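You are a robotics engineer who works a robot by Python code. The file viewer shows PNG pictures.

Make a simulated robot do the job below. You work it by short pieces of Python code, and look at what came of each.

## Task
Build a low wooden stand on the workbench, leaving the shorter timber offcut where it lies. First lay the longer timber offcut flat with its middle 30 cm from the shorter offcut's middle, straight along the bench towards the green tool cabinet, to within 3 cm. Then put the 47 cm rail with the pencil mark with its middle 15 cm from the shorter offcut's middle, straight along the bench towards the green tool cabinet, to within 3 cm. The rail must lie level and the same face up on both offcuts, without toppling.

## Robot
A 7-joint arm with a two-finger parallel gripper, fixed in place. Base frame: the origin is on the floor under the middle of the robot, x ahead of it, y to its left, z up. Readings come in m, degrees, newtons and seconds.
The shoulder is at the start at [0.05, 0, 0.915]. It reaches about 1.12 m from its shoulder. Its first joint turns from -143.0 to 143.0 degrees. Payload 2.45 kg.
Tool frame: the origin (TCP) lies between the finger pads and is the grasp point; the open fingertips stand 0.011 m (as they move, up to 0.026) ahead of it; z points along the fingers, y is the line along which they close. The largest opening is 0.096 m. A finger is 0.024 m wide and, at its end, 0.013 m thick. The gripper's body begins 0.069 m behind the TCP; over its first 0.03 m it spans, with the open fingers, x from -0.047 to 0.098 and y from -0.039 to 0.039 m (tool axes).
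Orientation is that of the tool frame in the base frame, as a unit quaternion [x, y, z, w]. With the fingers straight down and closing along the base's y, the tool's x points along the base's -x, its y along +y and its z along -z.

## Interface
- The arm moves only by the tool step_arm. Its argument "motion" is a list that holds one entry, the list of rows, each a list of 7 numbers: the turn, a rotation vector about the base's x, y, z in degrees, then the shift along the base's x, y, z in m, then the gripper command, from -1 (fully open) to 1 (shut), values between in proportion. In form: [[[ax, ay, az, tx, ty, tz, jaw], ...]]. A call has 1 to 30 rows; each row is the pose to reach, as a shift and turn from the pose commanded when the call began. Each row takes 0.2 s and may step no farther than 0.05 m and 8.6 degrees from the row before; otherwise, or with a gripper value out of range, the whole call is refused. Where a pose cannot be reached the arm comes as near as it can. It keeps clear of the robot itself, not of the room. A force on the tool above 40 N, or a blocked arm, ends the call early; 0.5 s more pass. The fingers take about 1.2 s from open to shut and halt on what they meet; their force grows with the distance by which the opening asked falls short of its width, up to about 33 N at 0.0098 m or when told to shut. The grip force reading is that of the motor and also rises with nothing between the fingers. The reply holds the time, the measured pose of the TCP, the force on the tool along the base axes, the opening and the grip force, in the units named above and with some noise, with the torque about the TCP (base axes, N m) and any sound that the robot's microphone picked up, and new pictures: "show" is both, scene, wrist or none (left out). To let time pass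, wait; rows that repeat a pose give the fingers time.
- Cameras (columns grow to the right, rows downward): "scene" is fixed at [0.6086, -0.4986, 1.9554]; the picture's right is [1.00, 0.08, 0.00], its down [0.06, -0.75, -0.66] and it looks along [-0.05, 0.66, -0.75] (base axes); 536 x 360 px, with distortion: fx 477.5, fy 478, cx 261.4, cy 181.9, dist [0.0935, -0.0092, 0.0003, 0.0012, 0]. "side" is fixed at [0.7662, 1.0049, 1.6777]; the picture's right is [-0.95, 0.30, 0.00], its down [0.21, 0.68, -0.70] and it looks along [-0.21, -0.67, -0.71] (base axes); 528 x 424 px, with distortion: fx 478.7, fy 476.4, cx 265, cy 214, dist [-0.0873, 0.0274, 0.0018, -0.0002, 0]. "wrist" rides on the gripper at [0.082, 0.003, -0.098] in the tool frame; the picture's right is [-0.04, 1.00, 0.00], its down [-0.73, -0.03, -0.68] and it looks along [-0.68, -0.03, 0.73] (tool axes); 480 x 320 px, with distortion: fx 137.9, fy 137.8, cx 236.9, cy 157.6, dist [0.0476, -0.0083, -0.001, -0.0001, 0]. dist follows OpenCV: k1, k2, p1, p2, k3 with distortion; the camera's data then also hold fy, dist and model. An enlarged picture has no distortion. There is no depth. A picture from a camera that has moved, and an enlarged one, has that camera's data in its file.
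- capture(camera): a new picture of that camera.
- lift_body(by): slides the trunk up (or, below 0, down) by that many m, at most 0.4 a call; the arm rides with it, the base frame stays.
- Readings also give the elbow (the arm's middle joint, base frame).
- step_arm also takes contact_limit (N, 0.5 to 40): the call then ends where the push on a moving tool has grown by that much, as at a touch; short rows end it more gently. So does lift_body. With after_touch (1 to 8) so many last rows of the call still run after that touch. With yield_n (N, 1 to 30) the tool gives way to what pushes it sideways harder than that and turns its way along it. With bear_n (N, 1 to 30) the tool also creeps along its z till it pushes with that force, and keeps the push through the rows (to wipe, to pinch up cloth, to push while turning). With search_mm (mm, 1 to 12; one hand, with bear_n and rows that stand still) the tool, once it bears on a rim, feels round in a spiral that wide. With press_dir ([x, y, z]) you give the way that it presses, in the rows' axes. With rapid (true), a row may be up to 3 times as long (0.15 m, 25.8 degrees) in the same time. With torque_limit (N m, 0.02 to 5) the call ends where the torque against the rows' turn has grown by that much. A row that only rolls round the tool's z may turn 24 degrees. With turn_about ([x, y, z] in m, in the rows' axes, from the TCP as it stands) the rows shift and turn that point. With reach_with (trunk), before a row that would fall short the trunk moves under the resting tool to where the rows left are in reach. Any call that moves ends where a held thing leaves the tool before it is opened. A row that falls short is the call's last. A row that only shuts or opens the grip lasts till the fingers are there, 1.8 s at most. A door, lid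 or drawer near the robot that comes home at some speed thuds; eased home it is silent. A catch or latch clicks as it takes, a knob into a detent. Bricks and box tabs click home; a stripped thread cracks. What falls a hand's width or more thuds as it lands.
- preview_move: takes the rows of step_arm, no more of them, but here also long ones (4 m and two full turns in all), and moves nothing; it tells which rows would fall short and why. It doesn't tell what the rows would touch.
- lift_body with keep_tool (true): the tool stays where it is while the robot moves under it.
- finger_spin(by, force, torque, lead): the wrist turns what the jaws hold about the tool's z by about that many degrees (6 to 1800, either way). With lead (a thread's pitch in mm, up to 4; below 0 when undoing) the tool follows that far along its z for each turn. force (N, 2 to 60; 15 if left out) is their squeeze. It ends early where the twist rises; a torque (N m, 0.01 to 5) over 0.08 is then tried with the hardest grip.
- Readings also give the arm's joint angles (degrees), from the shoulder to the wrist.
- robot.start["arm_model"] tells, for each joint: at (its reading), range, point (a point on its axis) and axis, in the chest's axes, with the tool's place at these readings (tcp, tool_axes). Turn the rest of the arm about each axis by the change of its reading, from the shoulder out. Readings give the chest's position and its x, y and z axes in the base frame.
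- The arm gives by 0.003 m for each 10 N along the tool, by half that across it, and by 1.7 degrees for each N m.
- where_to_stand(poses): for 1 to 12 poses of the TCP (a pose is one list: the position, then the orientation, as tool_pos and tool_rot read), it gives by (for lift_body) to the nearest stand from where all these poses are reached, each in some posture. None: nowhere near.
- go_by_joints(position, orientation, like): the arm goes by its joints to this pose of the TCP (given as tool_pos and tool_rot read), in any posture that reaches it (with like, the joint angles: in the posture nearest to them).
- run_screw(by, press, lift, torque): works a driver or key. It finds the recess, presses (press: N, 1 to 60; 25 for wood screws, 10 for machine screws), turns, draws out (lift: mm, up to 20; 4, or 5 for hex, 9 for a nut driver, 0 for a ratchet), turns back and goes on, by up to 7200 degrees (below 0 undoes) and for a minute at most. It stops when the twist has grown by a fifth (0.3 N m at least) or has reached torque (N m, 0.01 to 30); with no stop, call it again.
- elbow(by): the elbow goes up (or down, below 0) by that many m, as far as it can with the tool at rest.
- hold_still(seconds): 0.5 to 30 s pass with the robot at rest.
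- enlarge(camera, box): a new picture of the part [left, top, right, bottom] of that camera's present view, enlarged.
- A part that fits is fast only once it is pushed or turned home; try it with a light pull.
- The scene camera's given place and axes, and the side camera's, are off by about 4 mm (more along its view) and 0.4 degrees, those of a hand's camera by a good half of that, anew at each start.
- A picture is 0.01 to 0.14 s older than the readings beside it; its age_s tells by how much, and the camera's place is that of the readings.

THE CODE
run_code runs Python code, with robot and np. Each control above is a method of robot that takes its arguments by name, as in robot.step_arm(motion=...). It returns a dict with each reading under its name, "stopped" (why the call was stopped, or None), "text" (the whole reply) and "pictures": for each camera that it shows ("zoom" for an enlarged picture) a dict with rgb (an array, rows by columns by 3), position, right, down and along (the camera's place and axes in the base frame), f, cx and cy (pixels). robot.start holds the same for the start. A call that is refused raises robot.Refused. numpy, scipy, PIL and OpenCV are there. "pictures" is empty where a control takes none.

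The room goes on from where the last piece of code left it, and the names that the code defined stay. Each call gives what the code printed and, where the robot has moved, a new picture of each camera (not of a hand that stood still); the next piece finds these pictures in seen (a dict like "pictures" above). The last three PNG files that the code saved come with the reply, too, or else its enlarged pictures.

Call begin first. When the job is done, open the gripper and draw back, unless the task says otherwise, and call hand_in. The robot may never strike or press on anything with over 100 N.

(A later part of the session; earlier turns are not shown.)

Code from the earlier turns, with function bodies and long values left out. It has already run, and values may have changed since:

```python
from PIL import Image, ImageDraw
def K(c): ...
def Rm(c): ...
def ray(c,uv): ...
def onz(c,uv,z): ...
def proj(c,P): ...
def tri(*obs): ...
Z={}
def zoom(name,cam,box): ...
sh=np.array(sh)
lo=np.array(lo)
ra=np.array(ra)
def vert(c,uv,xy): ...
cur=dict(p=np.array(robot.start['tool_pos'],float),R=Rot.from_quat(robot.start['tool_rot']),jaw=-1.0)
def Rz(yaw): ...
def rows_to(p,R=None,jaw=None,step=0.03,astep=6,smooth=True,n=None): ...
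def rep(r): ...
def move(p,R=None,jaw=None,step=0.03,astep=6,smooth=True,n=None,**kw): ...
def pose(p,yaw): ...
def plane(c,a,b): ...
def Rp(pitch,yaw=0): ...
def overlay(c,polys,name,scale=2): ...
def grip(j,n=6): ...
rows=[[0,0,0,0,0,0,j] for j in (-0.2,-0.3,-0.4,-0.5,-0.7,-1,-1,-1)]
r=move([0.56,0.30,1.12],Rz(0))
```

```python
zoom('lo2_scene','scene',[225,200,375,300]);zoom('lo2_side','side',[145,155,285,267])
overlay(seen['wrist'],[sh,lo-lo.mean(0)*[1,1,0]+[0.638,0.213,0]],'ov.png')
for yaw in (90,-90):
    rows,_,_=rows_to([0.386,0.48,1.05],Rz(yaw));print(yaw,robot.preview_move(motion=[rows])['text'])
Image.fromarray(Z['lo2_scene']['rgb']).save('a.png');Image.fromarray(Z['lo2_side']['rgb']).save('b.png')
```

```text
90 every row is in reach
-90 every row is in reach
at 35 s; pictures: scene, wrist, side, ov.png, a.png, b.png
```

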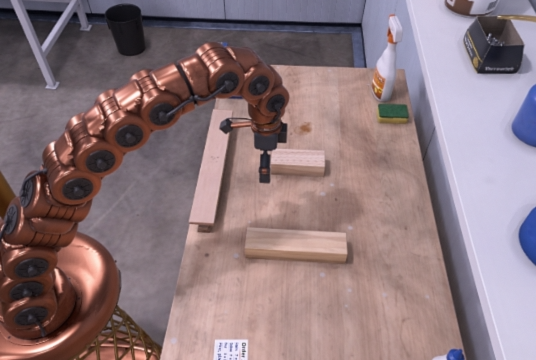

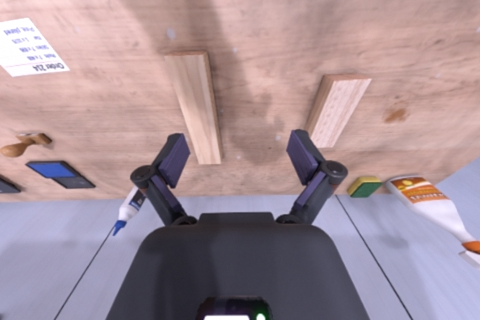

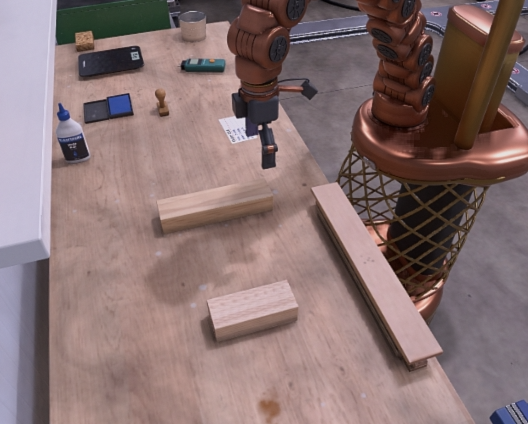

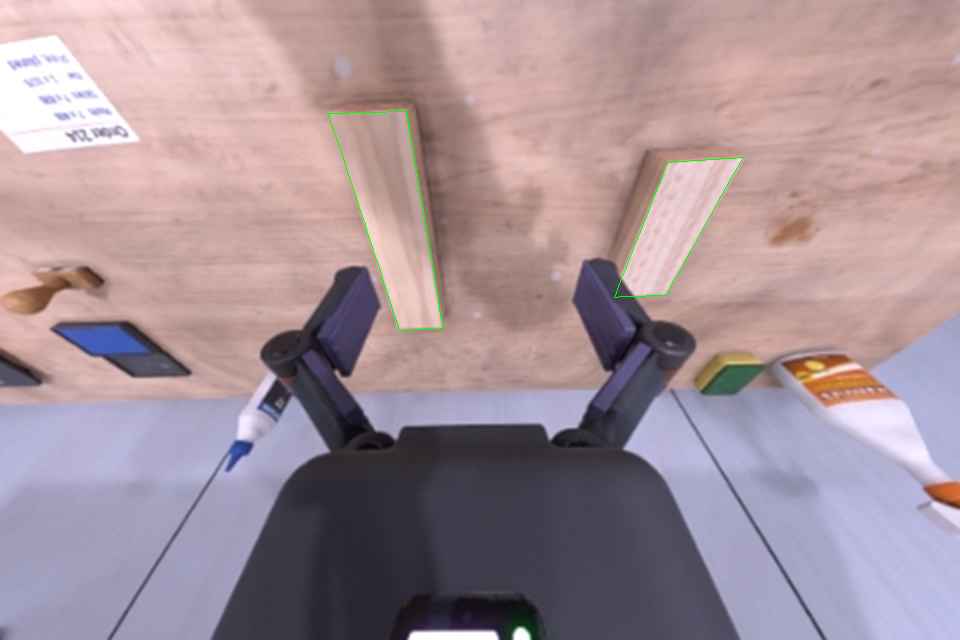

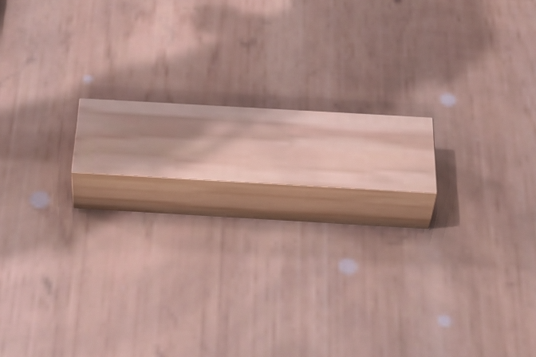

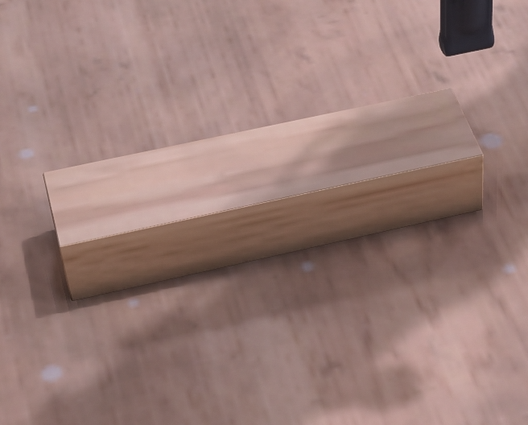

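```python
a,b=Z['lo2_scene'],Z['lo2_side'];lo2=[]
for n,(p,q) in {'-x+y':((80,99),(483,155)),'+x+y':((432,117),(61,247)),'+x-y':((436,192),(44,172)),'-x-y':((72,173),(451,88))}.items():
    P,e=tri((a,p),(b,q));lo2.append(P)
lo2=np.array(lo2);print(lo2,lo2.mean(0),lo2.mean(0)-sh.mean(0))
rows,_,_=rows_to([0.28,0.48,1.06],Rp(10));print(robot.preview_move(motion=[rows])['text'])
r=move([0.28,0.48,1.06],Rp(10))
rows,_,_=rows_to([0.285,0.48,0.93],Rp(15));t=robot.preview_move(motion=[rows])['text'];print(t)
```

```text
[[0.5099 0.2441 0.929 ]
 [0.7678 0.2457 0.9308]
 [0.7679 0.1804 0.9317]
 [0.5102 0.1789 0.9292]] [0.639  0.2122 0.9302] [ 0.0013 -0.3009  0.0005]
every row is in reach
stop: None pos [0.277, 0.4818, 1.0622] rot [-0.002, 0.996, 0.001, 0.085] F [-0.9, 0.3, 0.1] M [0.03, 0.01, 0.04] gap 0.0959 grip 0.1 q [-50.8, 7.8, -15.6, 18.7, 20.2, 24.9, 60.5]
every row is in reach
at 39 s; pictures: scene, wrist, side
```

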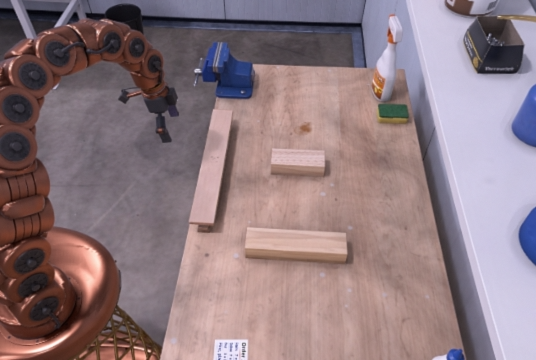

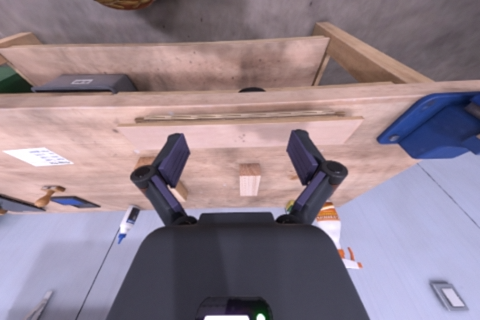

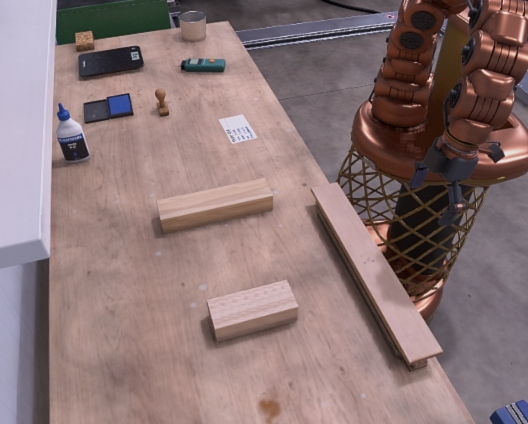

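```python
r=move([0.28,0.48,0.92],Rp(15),step=0.02)
zoom('w1','wrist',[50,110,430,250]);zoom('w2','wrist',[50,120,210,226]);zoom('w3','wrist',[270,120,430,226])
```

```text
stop: None pos [0.2771, 0.4828, 0.922] rot [0.001, 0.991, 0.0, 0.131] F [0.2, 0.5, -0.6] M [-0.02, 0.01, 0.02] gap 0.0959 grip 0.0 q [-56.7, 10.3, -18.5, 23.5, 22.3, 16.0, 64.0]
at 42 s; pictures: scene, wrist, side, 099_zoom.png, 100_zoom.png, 101_zoom.png
```

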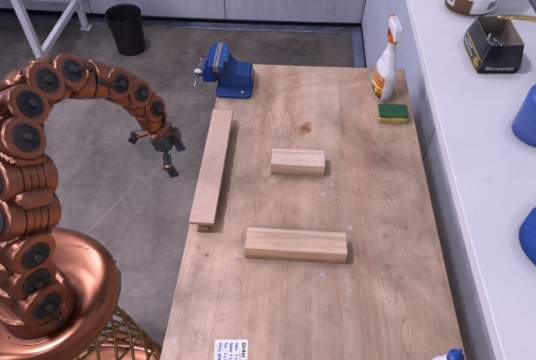

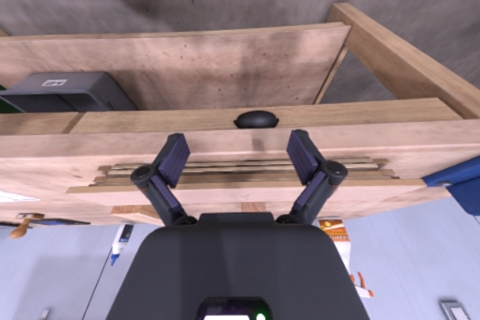

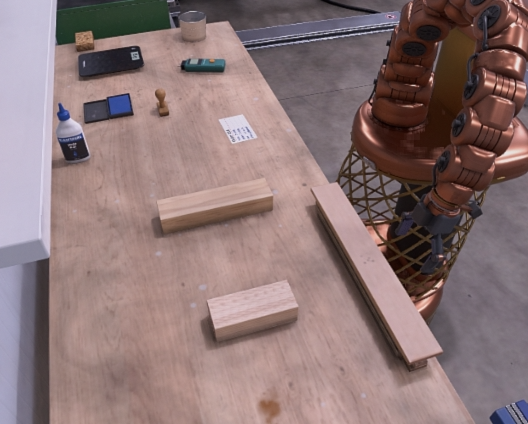

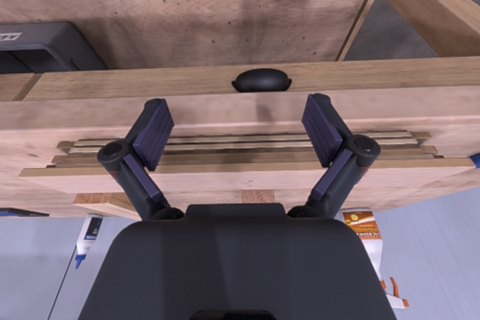

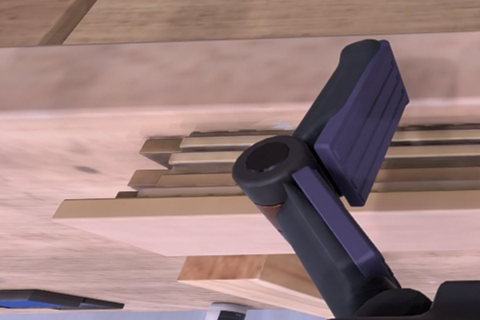

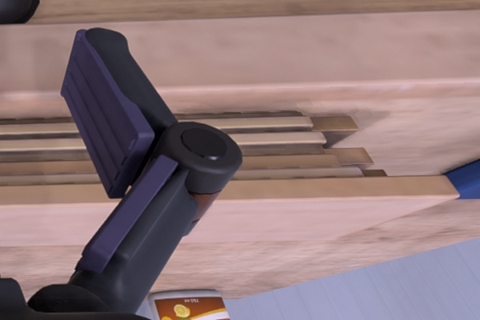

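```python
r=move([0.27,0.48,1.05],Rp(10),step=0.02)
rows,_,_=rows_to([0.386,0.4805,1.05],Rz(90));t=robot.preview_move(motion=[rows])['text'];print(t)
r=move([0.386,0.4805,1.05],Rz(90))
r=move([0.386,0.4805,0.99],step=0.015)
c=robot.capture(camera='wrist')['pictures']['wrist']
overlay(c,[ra[:4]],'ov.png')
```

```text
stop: None pos [0.268, 0.4803, 1.0503] rot [0.0, 0.996, 0.0, 0.089] F [0.9, 0.1, 0.6] M [0.01, -0.03, -0.02] gap 0.0959 grip 0.1 q [-52.6, 7.7, -15.6, 19.6, 20.4, 24.0, 61.2]
every row is in reach
stop: None pos [0.383, 0.4814, 1.0507] rot [-0.707, 0.708, 0.001, 0.0] F [0.8, -0.4, 0.1] M [-0.01, 0.0, 0.0] gap 0.0959 grip 0.0 q [-54.8, 12.8, -0.3, 14.3, 0.6, 28.1, -34.7]
stop: None pos [0.3848, 0.481, 0.9906] rot [-0.706, 0.709, 0.001, 0.002] F [-0.4, -0.1, 0.0] M [-0.01, 0.0, 0.01] gap 0.0959 grip 0.0 q [-54.6, 13.4, -0.5, 16.5, 0.9, 24.5, -34.8]
at 51 s; pictures: scene, wrist, side, ov.png
```

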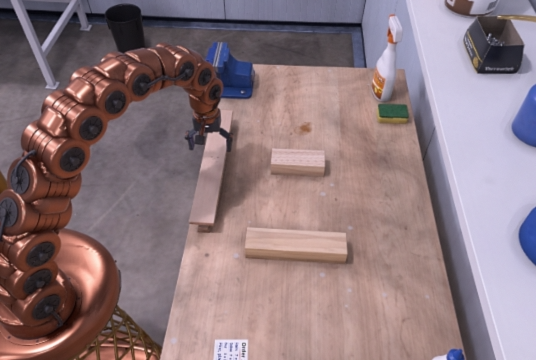

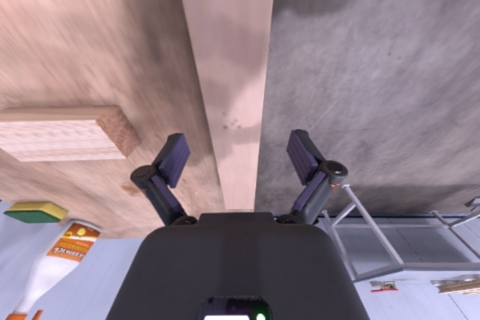

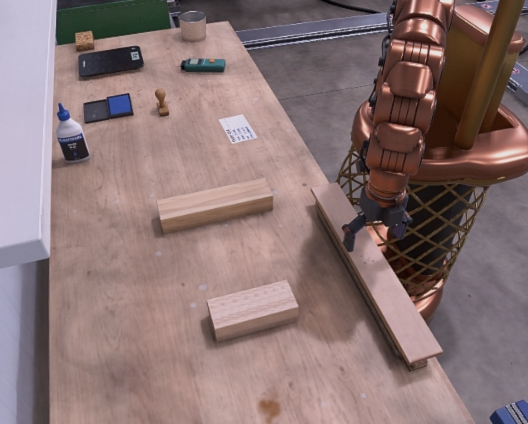

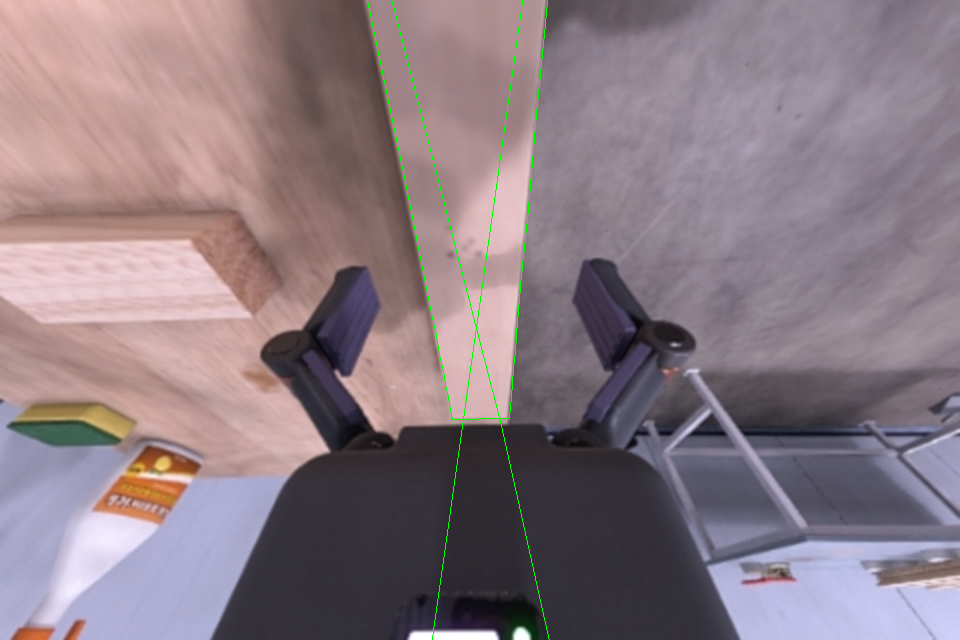

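```python
def ony(c,uv,y):
    o,v=ray(c,uv); return o+v*(y-o[1])/v[1]
def onx(c,uv,x):
    o,v=ray(c,uv); return o+v*(x-o[0])/v[0]
print('side +x low layer corner',onz(Z['e1'],(127,244),0.883))
for uv in [(196,333),(304,300),(195,322),(308,286),(225,308),(232,292),(312,268),(188,290),(196,277),(410,207)]: print(uv,ony(Z['e1'],uv,0.709))
print('wrist w3')
for uv in [(310,112),(350,115),(315,117),(325,131)]: print(uv,onz(Z['w3'],uv,0.883))
for uv in [(445,176),(458,196)]: print(uv,ony(Z['w3'],uv,0.713))
for uv in [(192,133),(147,139)]: print(uv,onz(Z['w2'],uv,0.883))
zoom('m1','side',[300,175,360,245]);zoom('m2','side',[365,295,425,370])
```

```text
side +x low layer corner [0.4075 0.6787 0.883 ]
(196, 333) [0.4025 0.709  0.8835]
(304, 300) [0.3676 0.709  0.8823]
(195, 322) [0.4048 0.709  0.8915]
(308, 286) [0.3688 0.709  0.8914]
(225, 308) [0.3961 0.709  0.8946]
(232, 292) [0.3963 0.709  0.9041]
(312, 268) [0.3708 0.709  0.9031]
(188, 290) [0.4127 0.709  0.9149]
(196, 277) [0.4119 0.709  0.9219]
(410, 207) [0.3457 0.709  0.9234]
wrist w3
(310, 112) [0.3615 0.6814 0.883 ]
(350, 115) [0.3657 0.7046 0.883 ]
(315, 117) [0.3667 0.6878 0.883 ]
(325, 131) [0.3823 0.7048 0.883 ]
(445, 176) [0.3532 0.713  0.9227]
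(458, 196) [0.3538 0.713  0.9317]
(192, 133) [0.3592 0.2899 0.883 ]
(147, 139) [0.364  0.2612 0.883 ]
at 51 s; pictures: 109_zoom.png, 110_zoom.png
```

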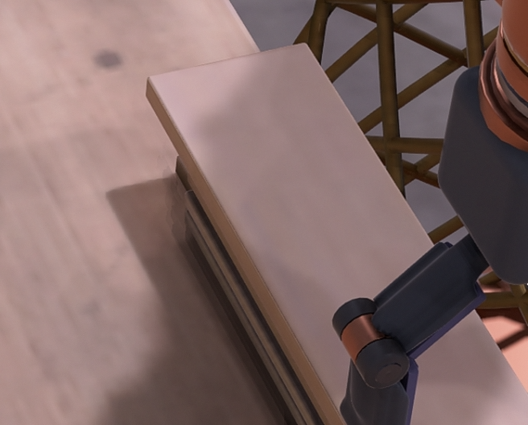

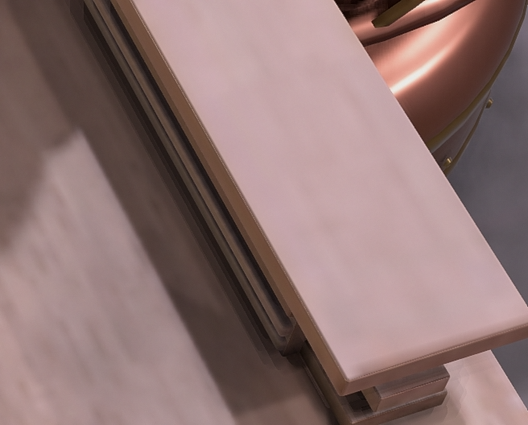

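```python
r=move([0.3862,0.4805,0.96],step=0.012)
r=move([0.3862,0.4805,0.924],contact_limit=5)
r=robot.hold_still(seconds=1.5);rep(r)
rows=[[0,0,0,0,0,0,j] for j in (-0.8,-0.65,-0.55,-0.45,-0.38,-0.3,-0.2,0,0.5,1,1,1)]
r=robot.step_arm(motion=[rows]);cur['jaw']=1;rep(r)
zoom('m1','side',[300,170,470,390]);zoom('m2','scene',[160,90,310,250])
```

```text
stop: None pos [0.3829, 0.4824, 0.9603] rot [-0.706, 0.709, 0.001, 0.001] F [0.3, 0.4, -0.2] M [-0.01, 0.01, 0.02] gap 0.0959 grip 0.1 q [-54.5, 13.9, -0.6, 17.4, 1.1, 22.8, -34.9]
stop: None pos [0.3833, 0.4823, 0.9244] rot [-0.706, 0.709, 0.001, 0.002] F [-1.0, -0.5, 0.1] M [0.0, -0.01, 0.01] gap 0.0959 grip 0.1 q [-54.4, 14.6, -0.7, 18.2, 1.2, 21.0, -34.9]
stop: None pos [0.3834, 0.4819, 0.924] rot [-0.706, 0.709, 0.001, 0.002] F [-0.5, -0.5, -0.1] M [0.01, 0.01, -0.03] gap 0.0959 grip 0.1 q [-54.4, 14.6, -0.7, 18.2, 1.2, 21.0, -34.9]
stop: None pos [0.3836, 0.4821, 0.9247] rot [0.708, -0.706, -0.003, 0.001] F [0.6, -0.8, 1.4] M [-0.04, 0.05, 0.04] gap 0.0664 grip 31.1 q [-54.5, 14.7, -0.6, 18.1, 1.3, 21.2, -35.4]
at 58 s; pictures: scene, wrist, side, 115_zoom.png, 116_zoom.png
```

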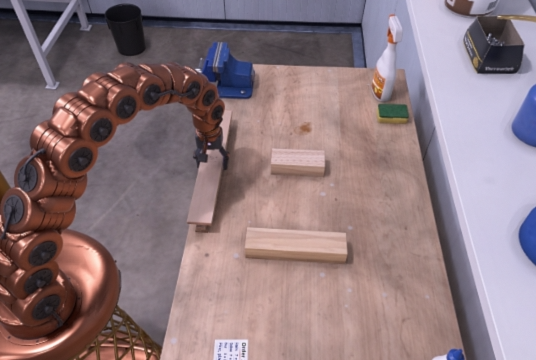

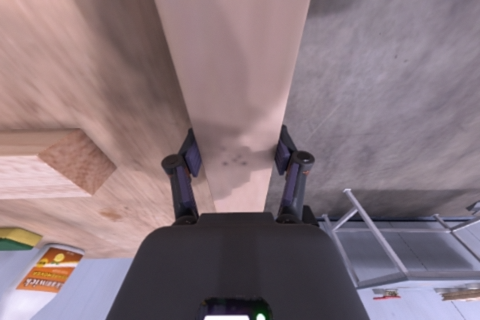

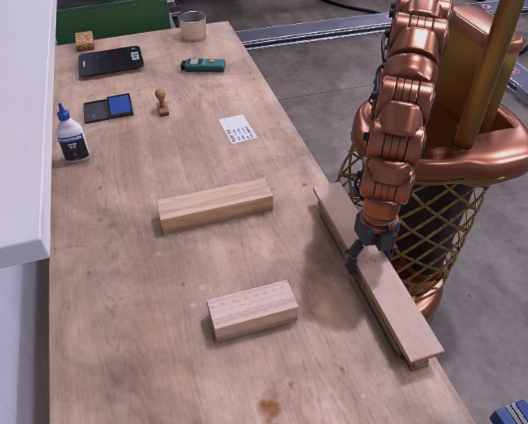

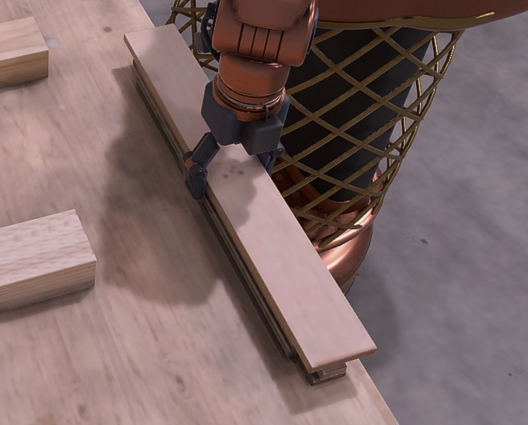

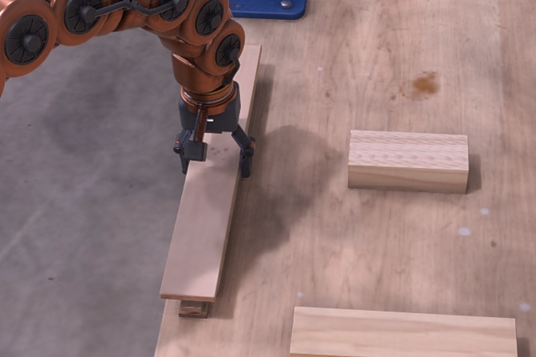

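```python
zoom('e1b','side',[380,320,460,385])
r=move(cur['p']+[0,0,0.014],step=0.003)
r=robot.hold_still(seconds=2);rep(r)
zoom('e1c','side',[380,320,460,385]);zoom('e2c','scene',[170,195,245,245])
```

```text
stop: None pos [0.3848, 0.4823, 0.9371] rot [0.708, -0.706, -0.003, 0.001] F [-0.4, -0.9, -5.4] M [0.03, -0.02, 0.02] gap 0.0664 grip 31.3 q [-54.4, 14.4, -0.6, 17.8, 1.3, 21.9, -35.5]
stop: None pos [0.3849, 0.4825, 0.9371] rot [0.708, -0.706, -0.003, 0.001] F [0.0, 0.2, -4.4] M [-0.01, 0.04, -0.02] gap 0.0664 grip 31.1 q [-54.4, 14.4, -0.6, 17.8, 1.3, 21.9, -35.5]
at 62 s; pictures: scene, wrist, side, 118_zoom.png, 121_zoom.png, 122_zoom.png
```

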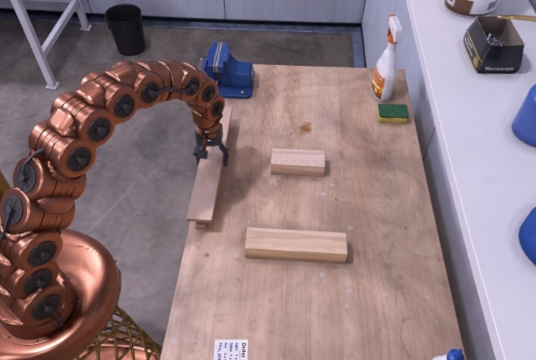

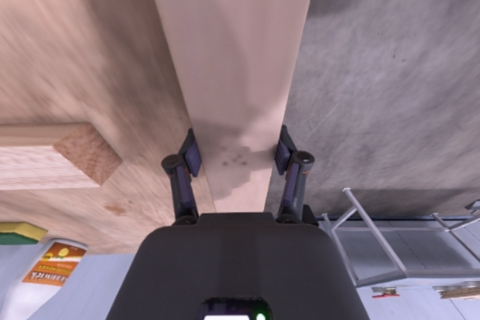

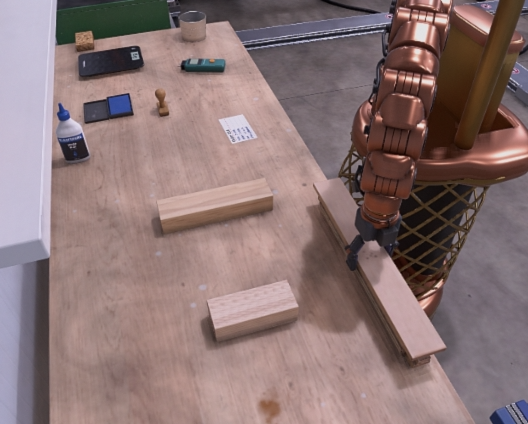

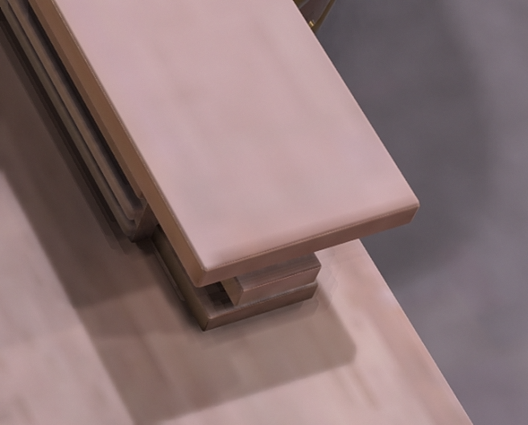

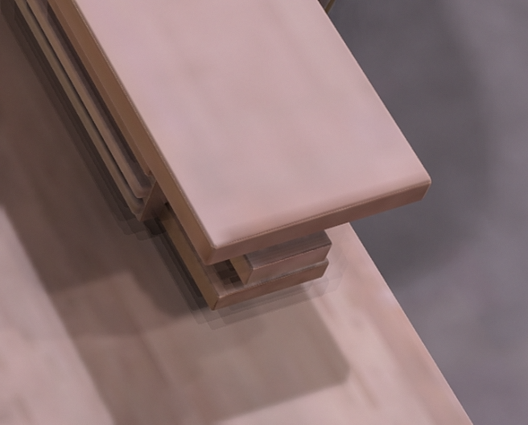

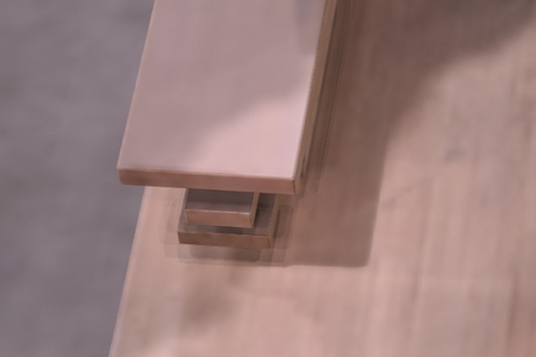

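```python
r=move([0.3862,0.4805,1.005],step=0.01)
rows,_,_=rows_to([0.6385,0.364,1.005],step=0.015);t=robot.preview_move(motion=[rows])['text'];print(t)
if 'every row' in t:
    r=move([0.6385,0.364,1.005],step=0.015)
    r=robot.hold_still(seconds=1);rep(r)
    zoom('p1','side',[140,130,350,370]);zoom('p2','scene',[210,100,390,280])
```

```text
stop: None pos [0.3858, 0.4814, 1.0046] rot [0.708, -0.706, -0.003, 0.001] F [0.1, 0.1, -5.8] M [-0.01, -0.04, -0.01] gap 0.0664 grip 31.4 q [-54.0, 13.2, -0.7, 15.9, 1.5, 25.5, -35.5]
every row is in reach
stop: None pos [0.6375, 0.3654, 1.0056] rot [0.708, -0.706, 0.0, -0.001] F [-0.2, -0.6, -6.3] M [0.02, 0.0, 0.01] gap 0.0664 grip 31.4 q [-43.6, 21.8, 7.4, 2.3, -6.3, 34.8, -61.7]
stop: None pos [0.6374, 0.3654, 1.0055] rot [0.708, -0.706, 0.0, -0.001] F [0.4, -0.3, -6.1] M [-0.01, 0.01, 0.02] gap 0.0664 grip 31.5 q [-43.6, 21.8, 7.4, 2.3, -6.3, 34.8, -61.7]
at 72 s; pictures: scene, wrist, side, 128_zoom.png, 129_zoom.png
```

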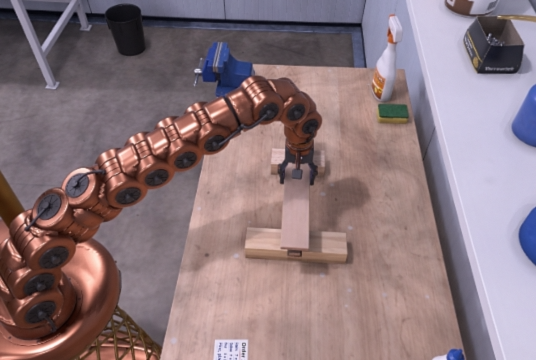

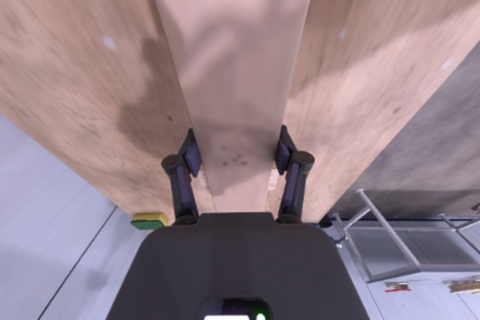

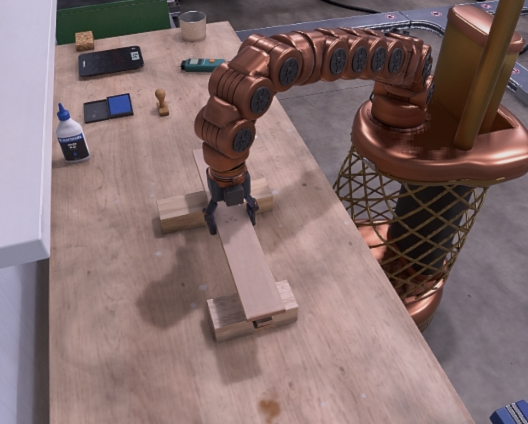

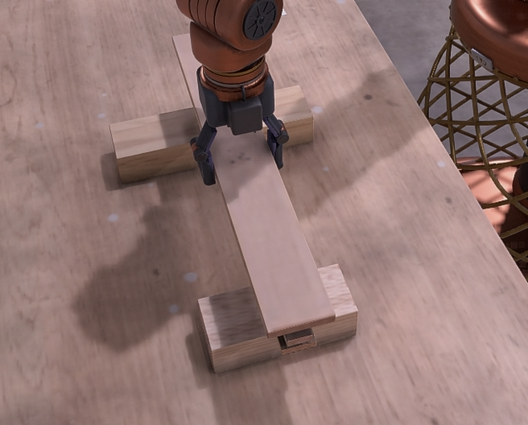

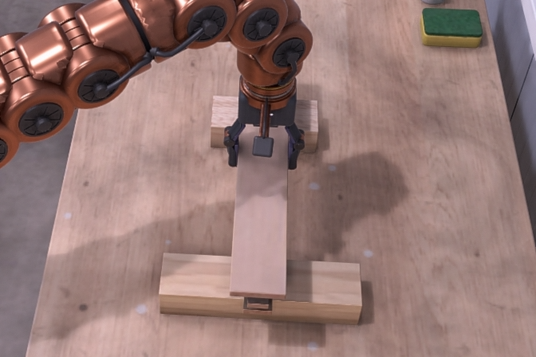

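```python
r=move([0.6385,0.364,0.983],step=0.005)
r=robot.hold_still(seconds=1.5);rep(r)
r=move([0.6385,0.364,0.965],step=0.001,smooth=False,contact_limit=4)
r=robot.hold_still(seconds=1.5);rep(r)
zoom('p1','side',[200,265,320,361]);zoom('p2','scene',[235,205,355,285])
```

```text
stop: None pos [0.6367, 0.3663, 0.9834] rot [0.708, -0.706, 0.0, -0.001] F [0.2, -1.1, -5.6] M [-0.02, 0.0, -0.04] gap 0.0664 grip 31.1 q [-43.5, 21.6, 7.5, 3.7, -6.4, 33.2, -61.3]
stop: None pos [0.6366, 0.3663, 0.9832] rot [0.708, -0.706, 0.0, -0.001] F [-0.9, -0.2, -5.6] M [0.01, 0.01, -0.01] gap 0.0664 grip 31.7 q [-43.5, 21.6, 7.5, 3.7, -6.4, 33.1, -61.3]
stop: stopped in row 15: the force on the tool changed by as much as was asked; the commanded pose now lies on the row's line, as far along as the tool got pos [0.6365, 0.3652, 0.972] rot [0.708, -0.706, -0.001, -0.001] F [0.4, 0.4, -5.0] M [0.05, 0.02, -0.05] gap 0.0664 grip 31.9 q [-43.4, 21.5, 7.5, 4.5, -6.4, 32.2, -61.1]
stop: None pos [0.6364, 0.3653, 0.972] rot [0.708, -0.706, -0.001, -0.001] F [-0.4, 0.3, -7.1] M [0.03, 0.05, -0.02] gap 0.0664 grip 31.5 q [-43.4, 21.5, 7.5, 4.5, -6.3, 32.2, -61.1]
at 80 s; pictures: scene, wrist, side, 135_zoom.png, 136_zoom.png
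```

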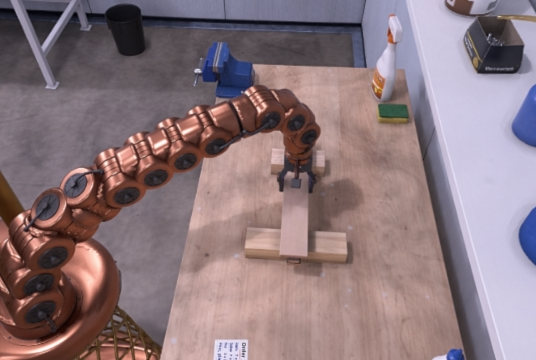

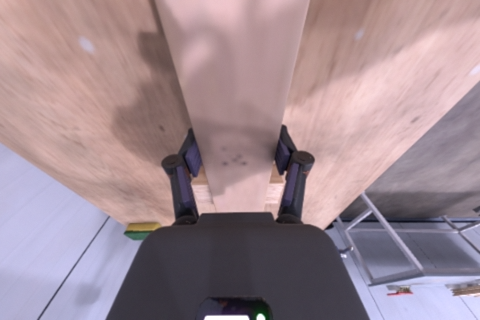

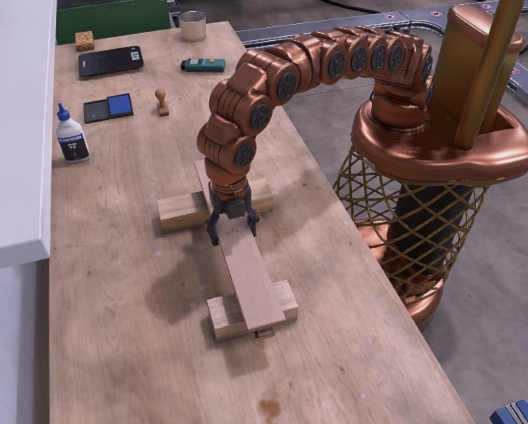

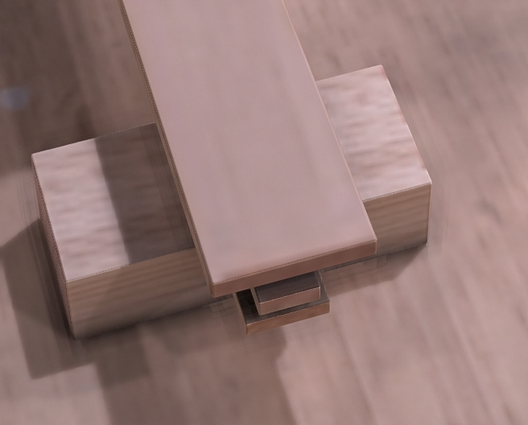

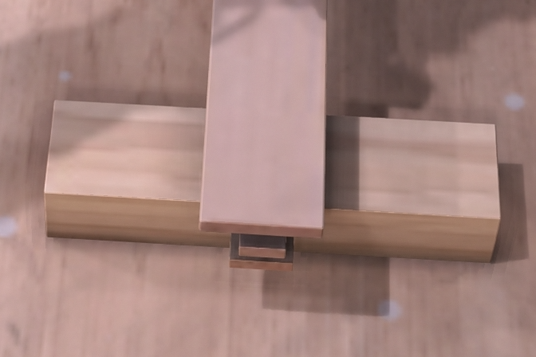

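```python
for i in range(4):
    r=move(cur['p']+[0,0,-0.001],n=3)
    r=robot.hold_still(seconds=1.0);rep(r)
    if r['wrist_force'][2]>-2: break
```

```text
stop: None pos [0.6366, 0.3655, 0.9719] rot [0.708, -0.706, -0.001, 0.0] F [-0.2, -1.9, -0.9] M [0.16, 0.14, 0.03] gap 0.0664 grip 31.8 q [-43.4, 21.6, 7.5, 4.4, -6.3, 32.4, -61.2]
stop: None pos [0.6366, 0.3655, 0.9719] rot [0.708, -0.707, -0.002, 0.001] F [-0.1, -1.0, -0.1] M [0.05, 0.14, -0.01] gap 0.0664 grip 31.2 q [-43.4, 21.6, 7.5, 4.3, -6.2, 32.4, -61.2]
at 82 s; pictures: scene, wrist, side
```

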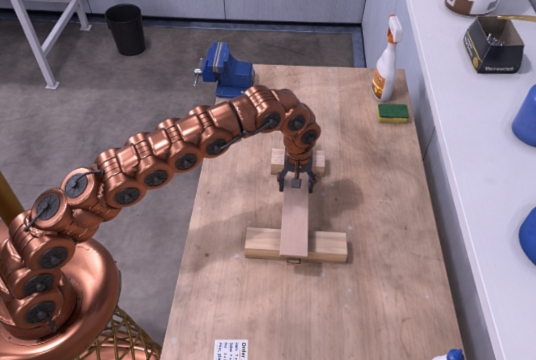

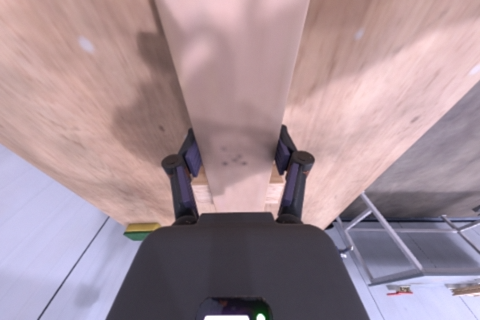

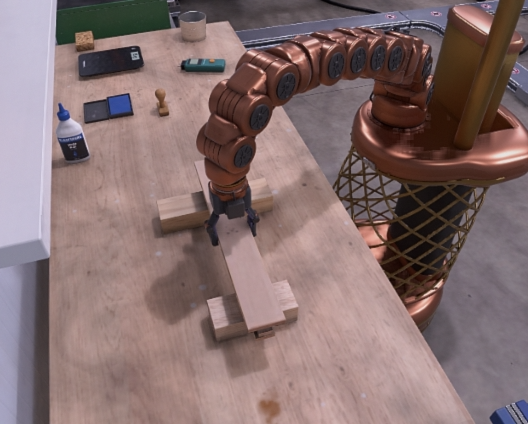

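```python
rows=[[0,0,0,0,0,0,j] for j in (-0.15,-0.25,-0.32,-0.38,-0.44,-0.5,-0.6,-0.75,-0.9,-1,-1,-1)]
r=robot.step_arm(motion=[rows]);cur['jaw']=-1;rep(r)
rows,_,_=rows_to(cur['p']+[0,0,0.05],step=0.008);t=robot.preview_move(motion=[rows])['text'];print(t)
if 'every row' in t and r['finger_gap']>0.09:
    r=move(cur['p']+[0,0,0.05],step=0.008)
    rows,_,_=rows_to([0.56,0.37,1.10],step=0.015);print(robot.preview_move(motion=[rows])['text'])
```

```text
stop: None pos [0.6369, 0.3655, 0.9716] rot [0.708, -0.707, -0.001, 0.001] F [0.1, -0.2, 0.1] M [-0.04, -0.01, 0.02] gap 0.096 grip 0.1 q [-43.3, 21.6, 7.4, 4.3, -6.2, 32.4, -61.1]
every row is in reach
stop: None pos [0.6362, 0.365, 1.0221] rot [0.708, -0.707, -0.001, 0.001] F [-0.9, -0.7, 0.7] M [0.0, -0.02, 0.0] gap 0.096 grip 0.1 q [-42.2, 22.1, 6.4, 1.2, -5.4, 36.2, -61.5]
every row is in reach
at 88 s; pictures: scene, wrist, side
```

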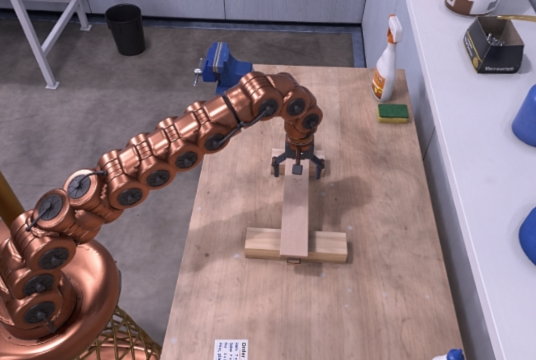

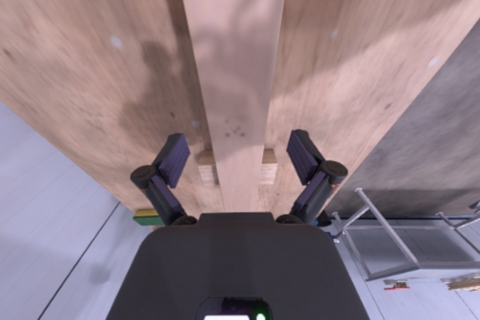

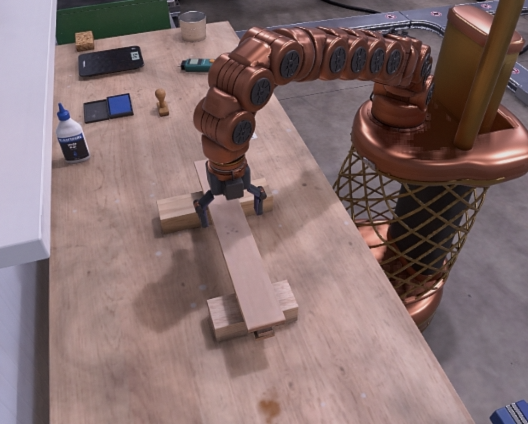

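```python
r=move([0.56,0.37,1.10],step=0.015)
rows,_,_=rows_to([0.30,0.50,1.13],Rz(0));t=robot.preview_move(motion=[rows])['text'];print(t)
if 'every row' in t: r=move([0.30,0.50,1.13],Rz(0))
r=robot.hold_still(seconds=4);rep(r)
zoom('f_side','side',[115,145,365,346]);zoom('f_scene','scene',[185,118,410,269]);zoom('f_w','wrist',[120,110,320,243])
```

```text
stop: None pos [0.5576, 0.3711, 1.1011] rot [0.708, -0.707, -0.001, 0.001] F [0.5, -0.2, 0.4] M [-0.01, -0.01, 0.03] gap 0.096 grip 0.0 q [-43.7, 16.3, 4.6, 6.2, -6.2, 35.2, -55.1]
every row is in reach
stop: None pos [0.2986, 0.5006, 1.1306] rot [0.0, 1.0, 0.001, -0.001] F [0.6, 1.1, -0.1] M [0.03, 0.05, 0.0] gap 0.096 grip 0.0 q [-54.3, 10.9, -5.7, 12.3, 9.9, 32.5, 61.8]
stop: None pos [0.2989, 0.5005, 1.1306] rot [0.0, 1.0, 0.001, -0.001] F [-0.5, 0.1, 0.1] M [0.0, -0.02, -0.01] gap 0.096 grip 0.0 q [-54.3, 10.9, -5.7, 12.3, 9.9, 32.5, 61.8]
at 100 s; pictures: scene, wrist, side, 150_zoom.png, 151_zoom.png, 152_zoom.png
```

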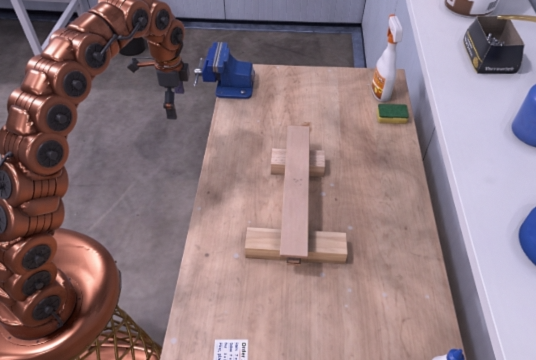

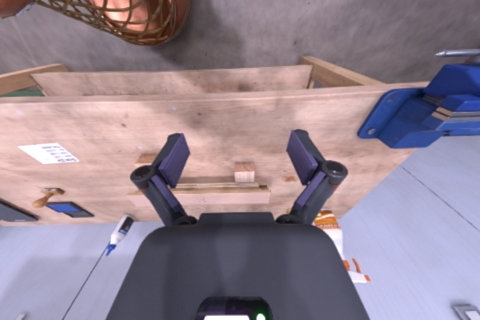

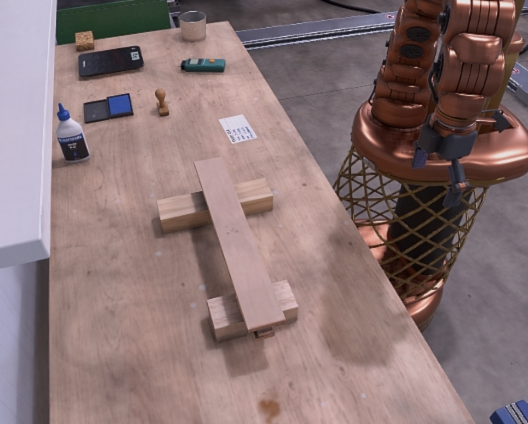

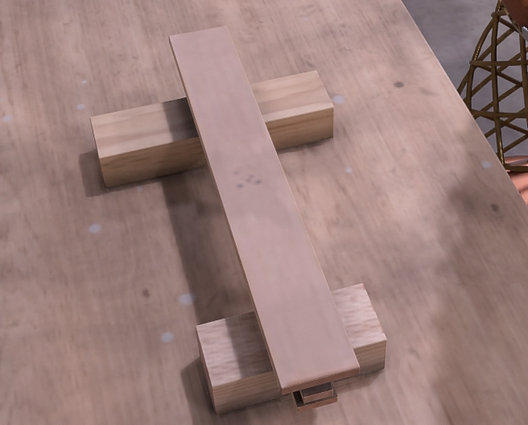

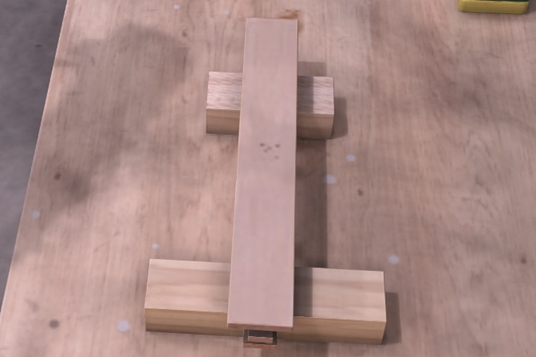

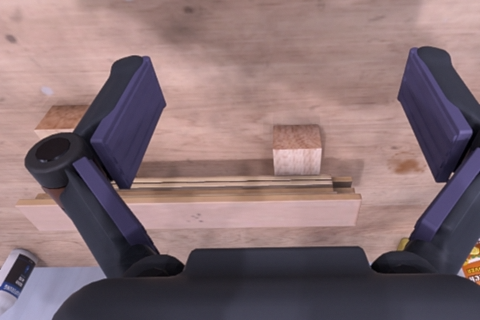

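```python
a,b=Z['f_scene'],Z['f_side']
def quad(L): return np.array([tri((a,p),(b,q))[0] for p,q in L])
R_=quad([((246,18),(359,367)),((298,19),(281,388)),((293,326),(169,36)),((228,323),(226,26))])
S_=quad([((208,71),(386,338)),((333,77),(212,387)),((334,115),(196,326)),((206,109),(362,283))])
L_=quad([((150,259),(334,107)),((383,271),(100,158)),((386,322),(91,117)),((144,308),(317,70))])
print(R_);print('short moved',S_.mean(0)-sh.mean(0));print('long-short',L_.mean(0)-S_.mean(0));print('rail-short',R_.mean(0)-S_.mean(0))
```

```text
[[0.6022 0.5947 0.9798]
 [0.6682 0.5954 0.982 ]
 [0.6661 0.1334 0.9828]
 [0.601  0.1332 0.981 ]]
short moved [-0.0002 -0.0004 -0.0002]
long-short [ 0.001  -0.3007  0.0006]
rail-short [-0.0031 -0.1486  0.0519]
at 100 s; pictures: none, as the robot has not moved
```

Request:
hand_in()

```text
Handed in.
```

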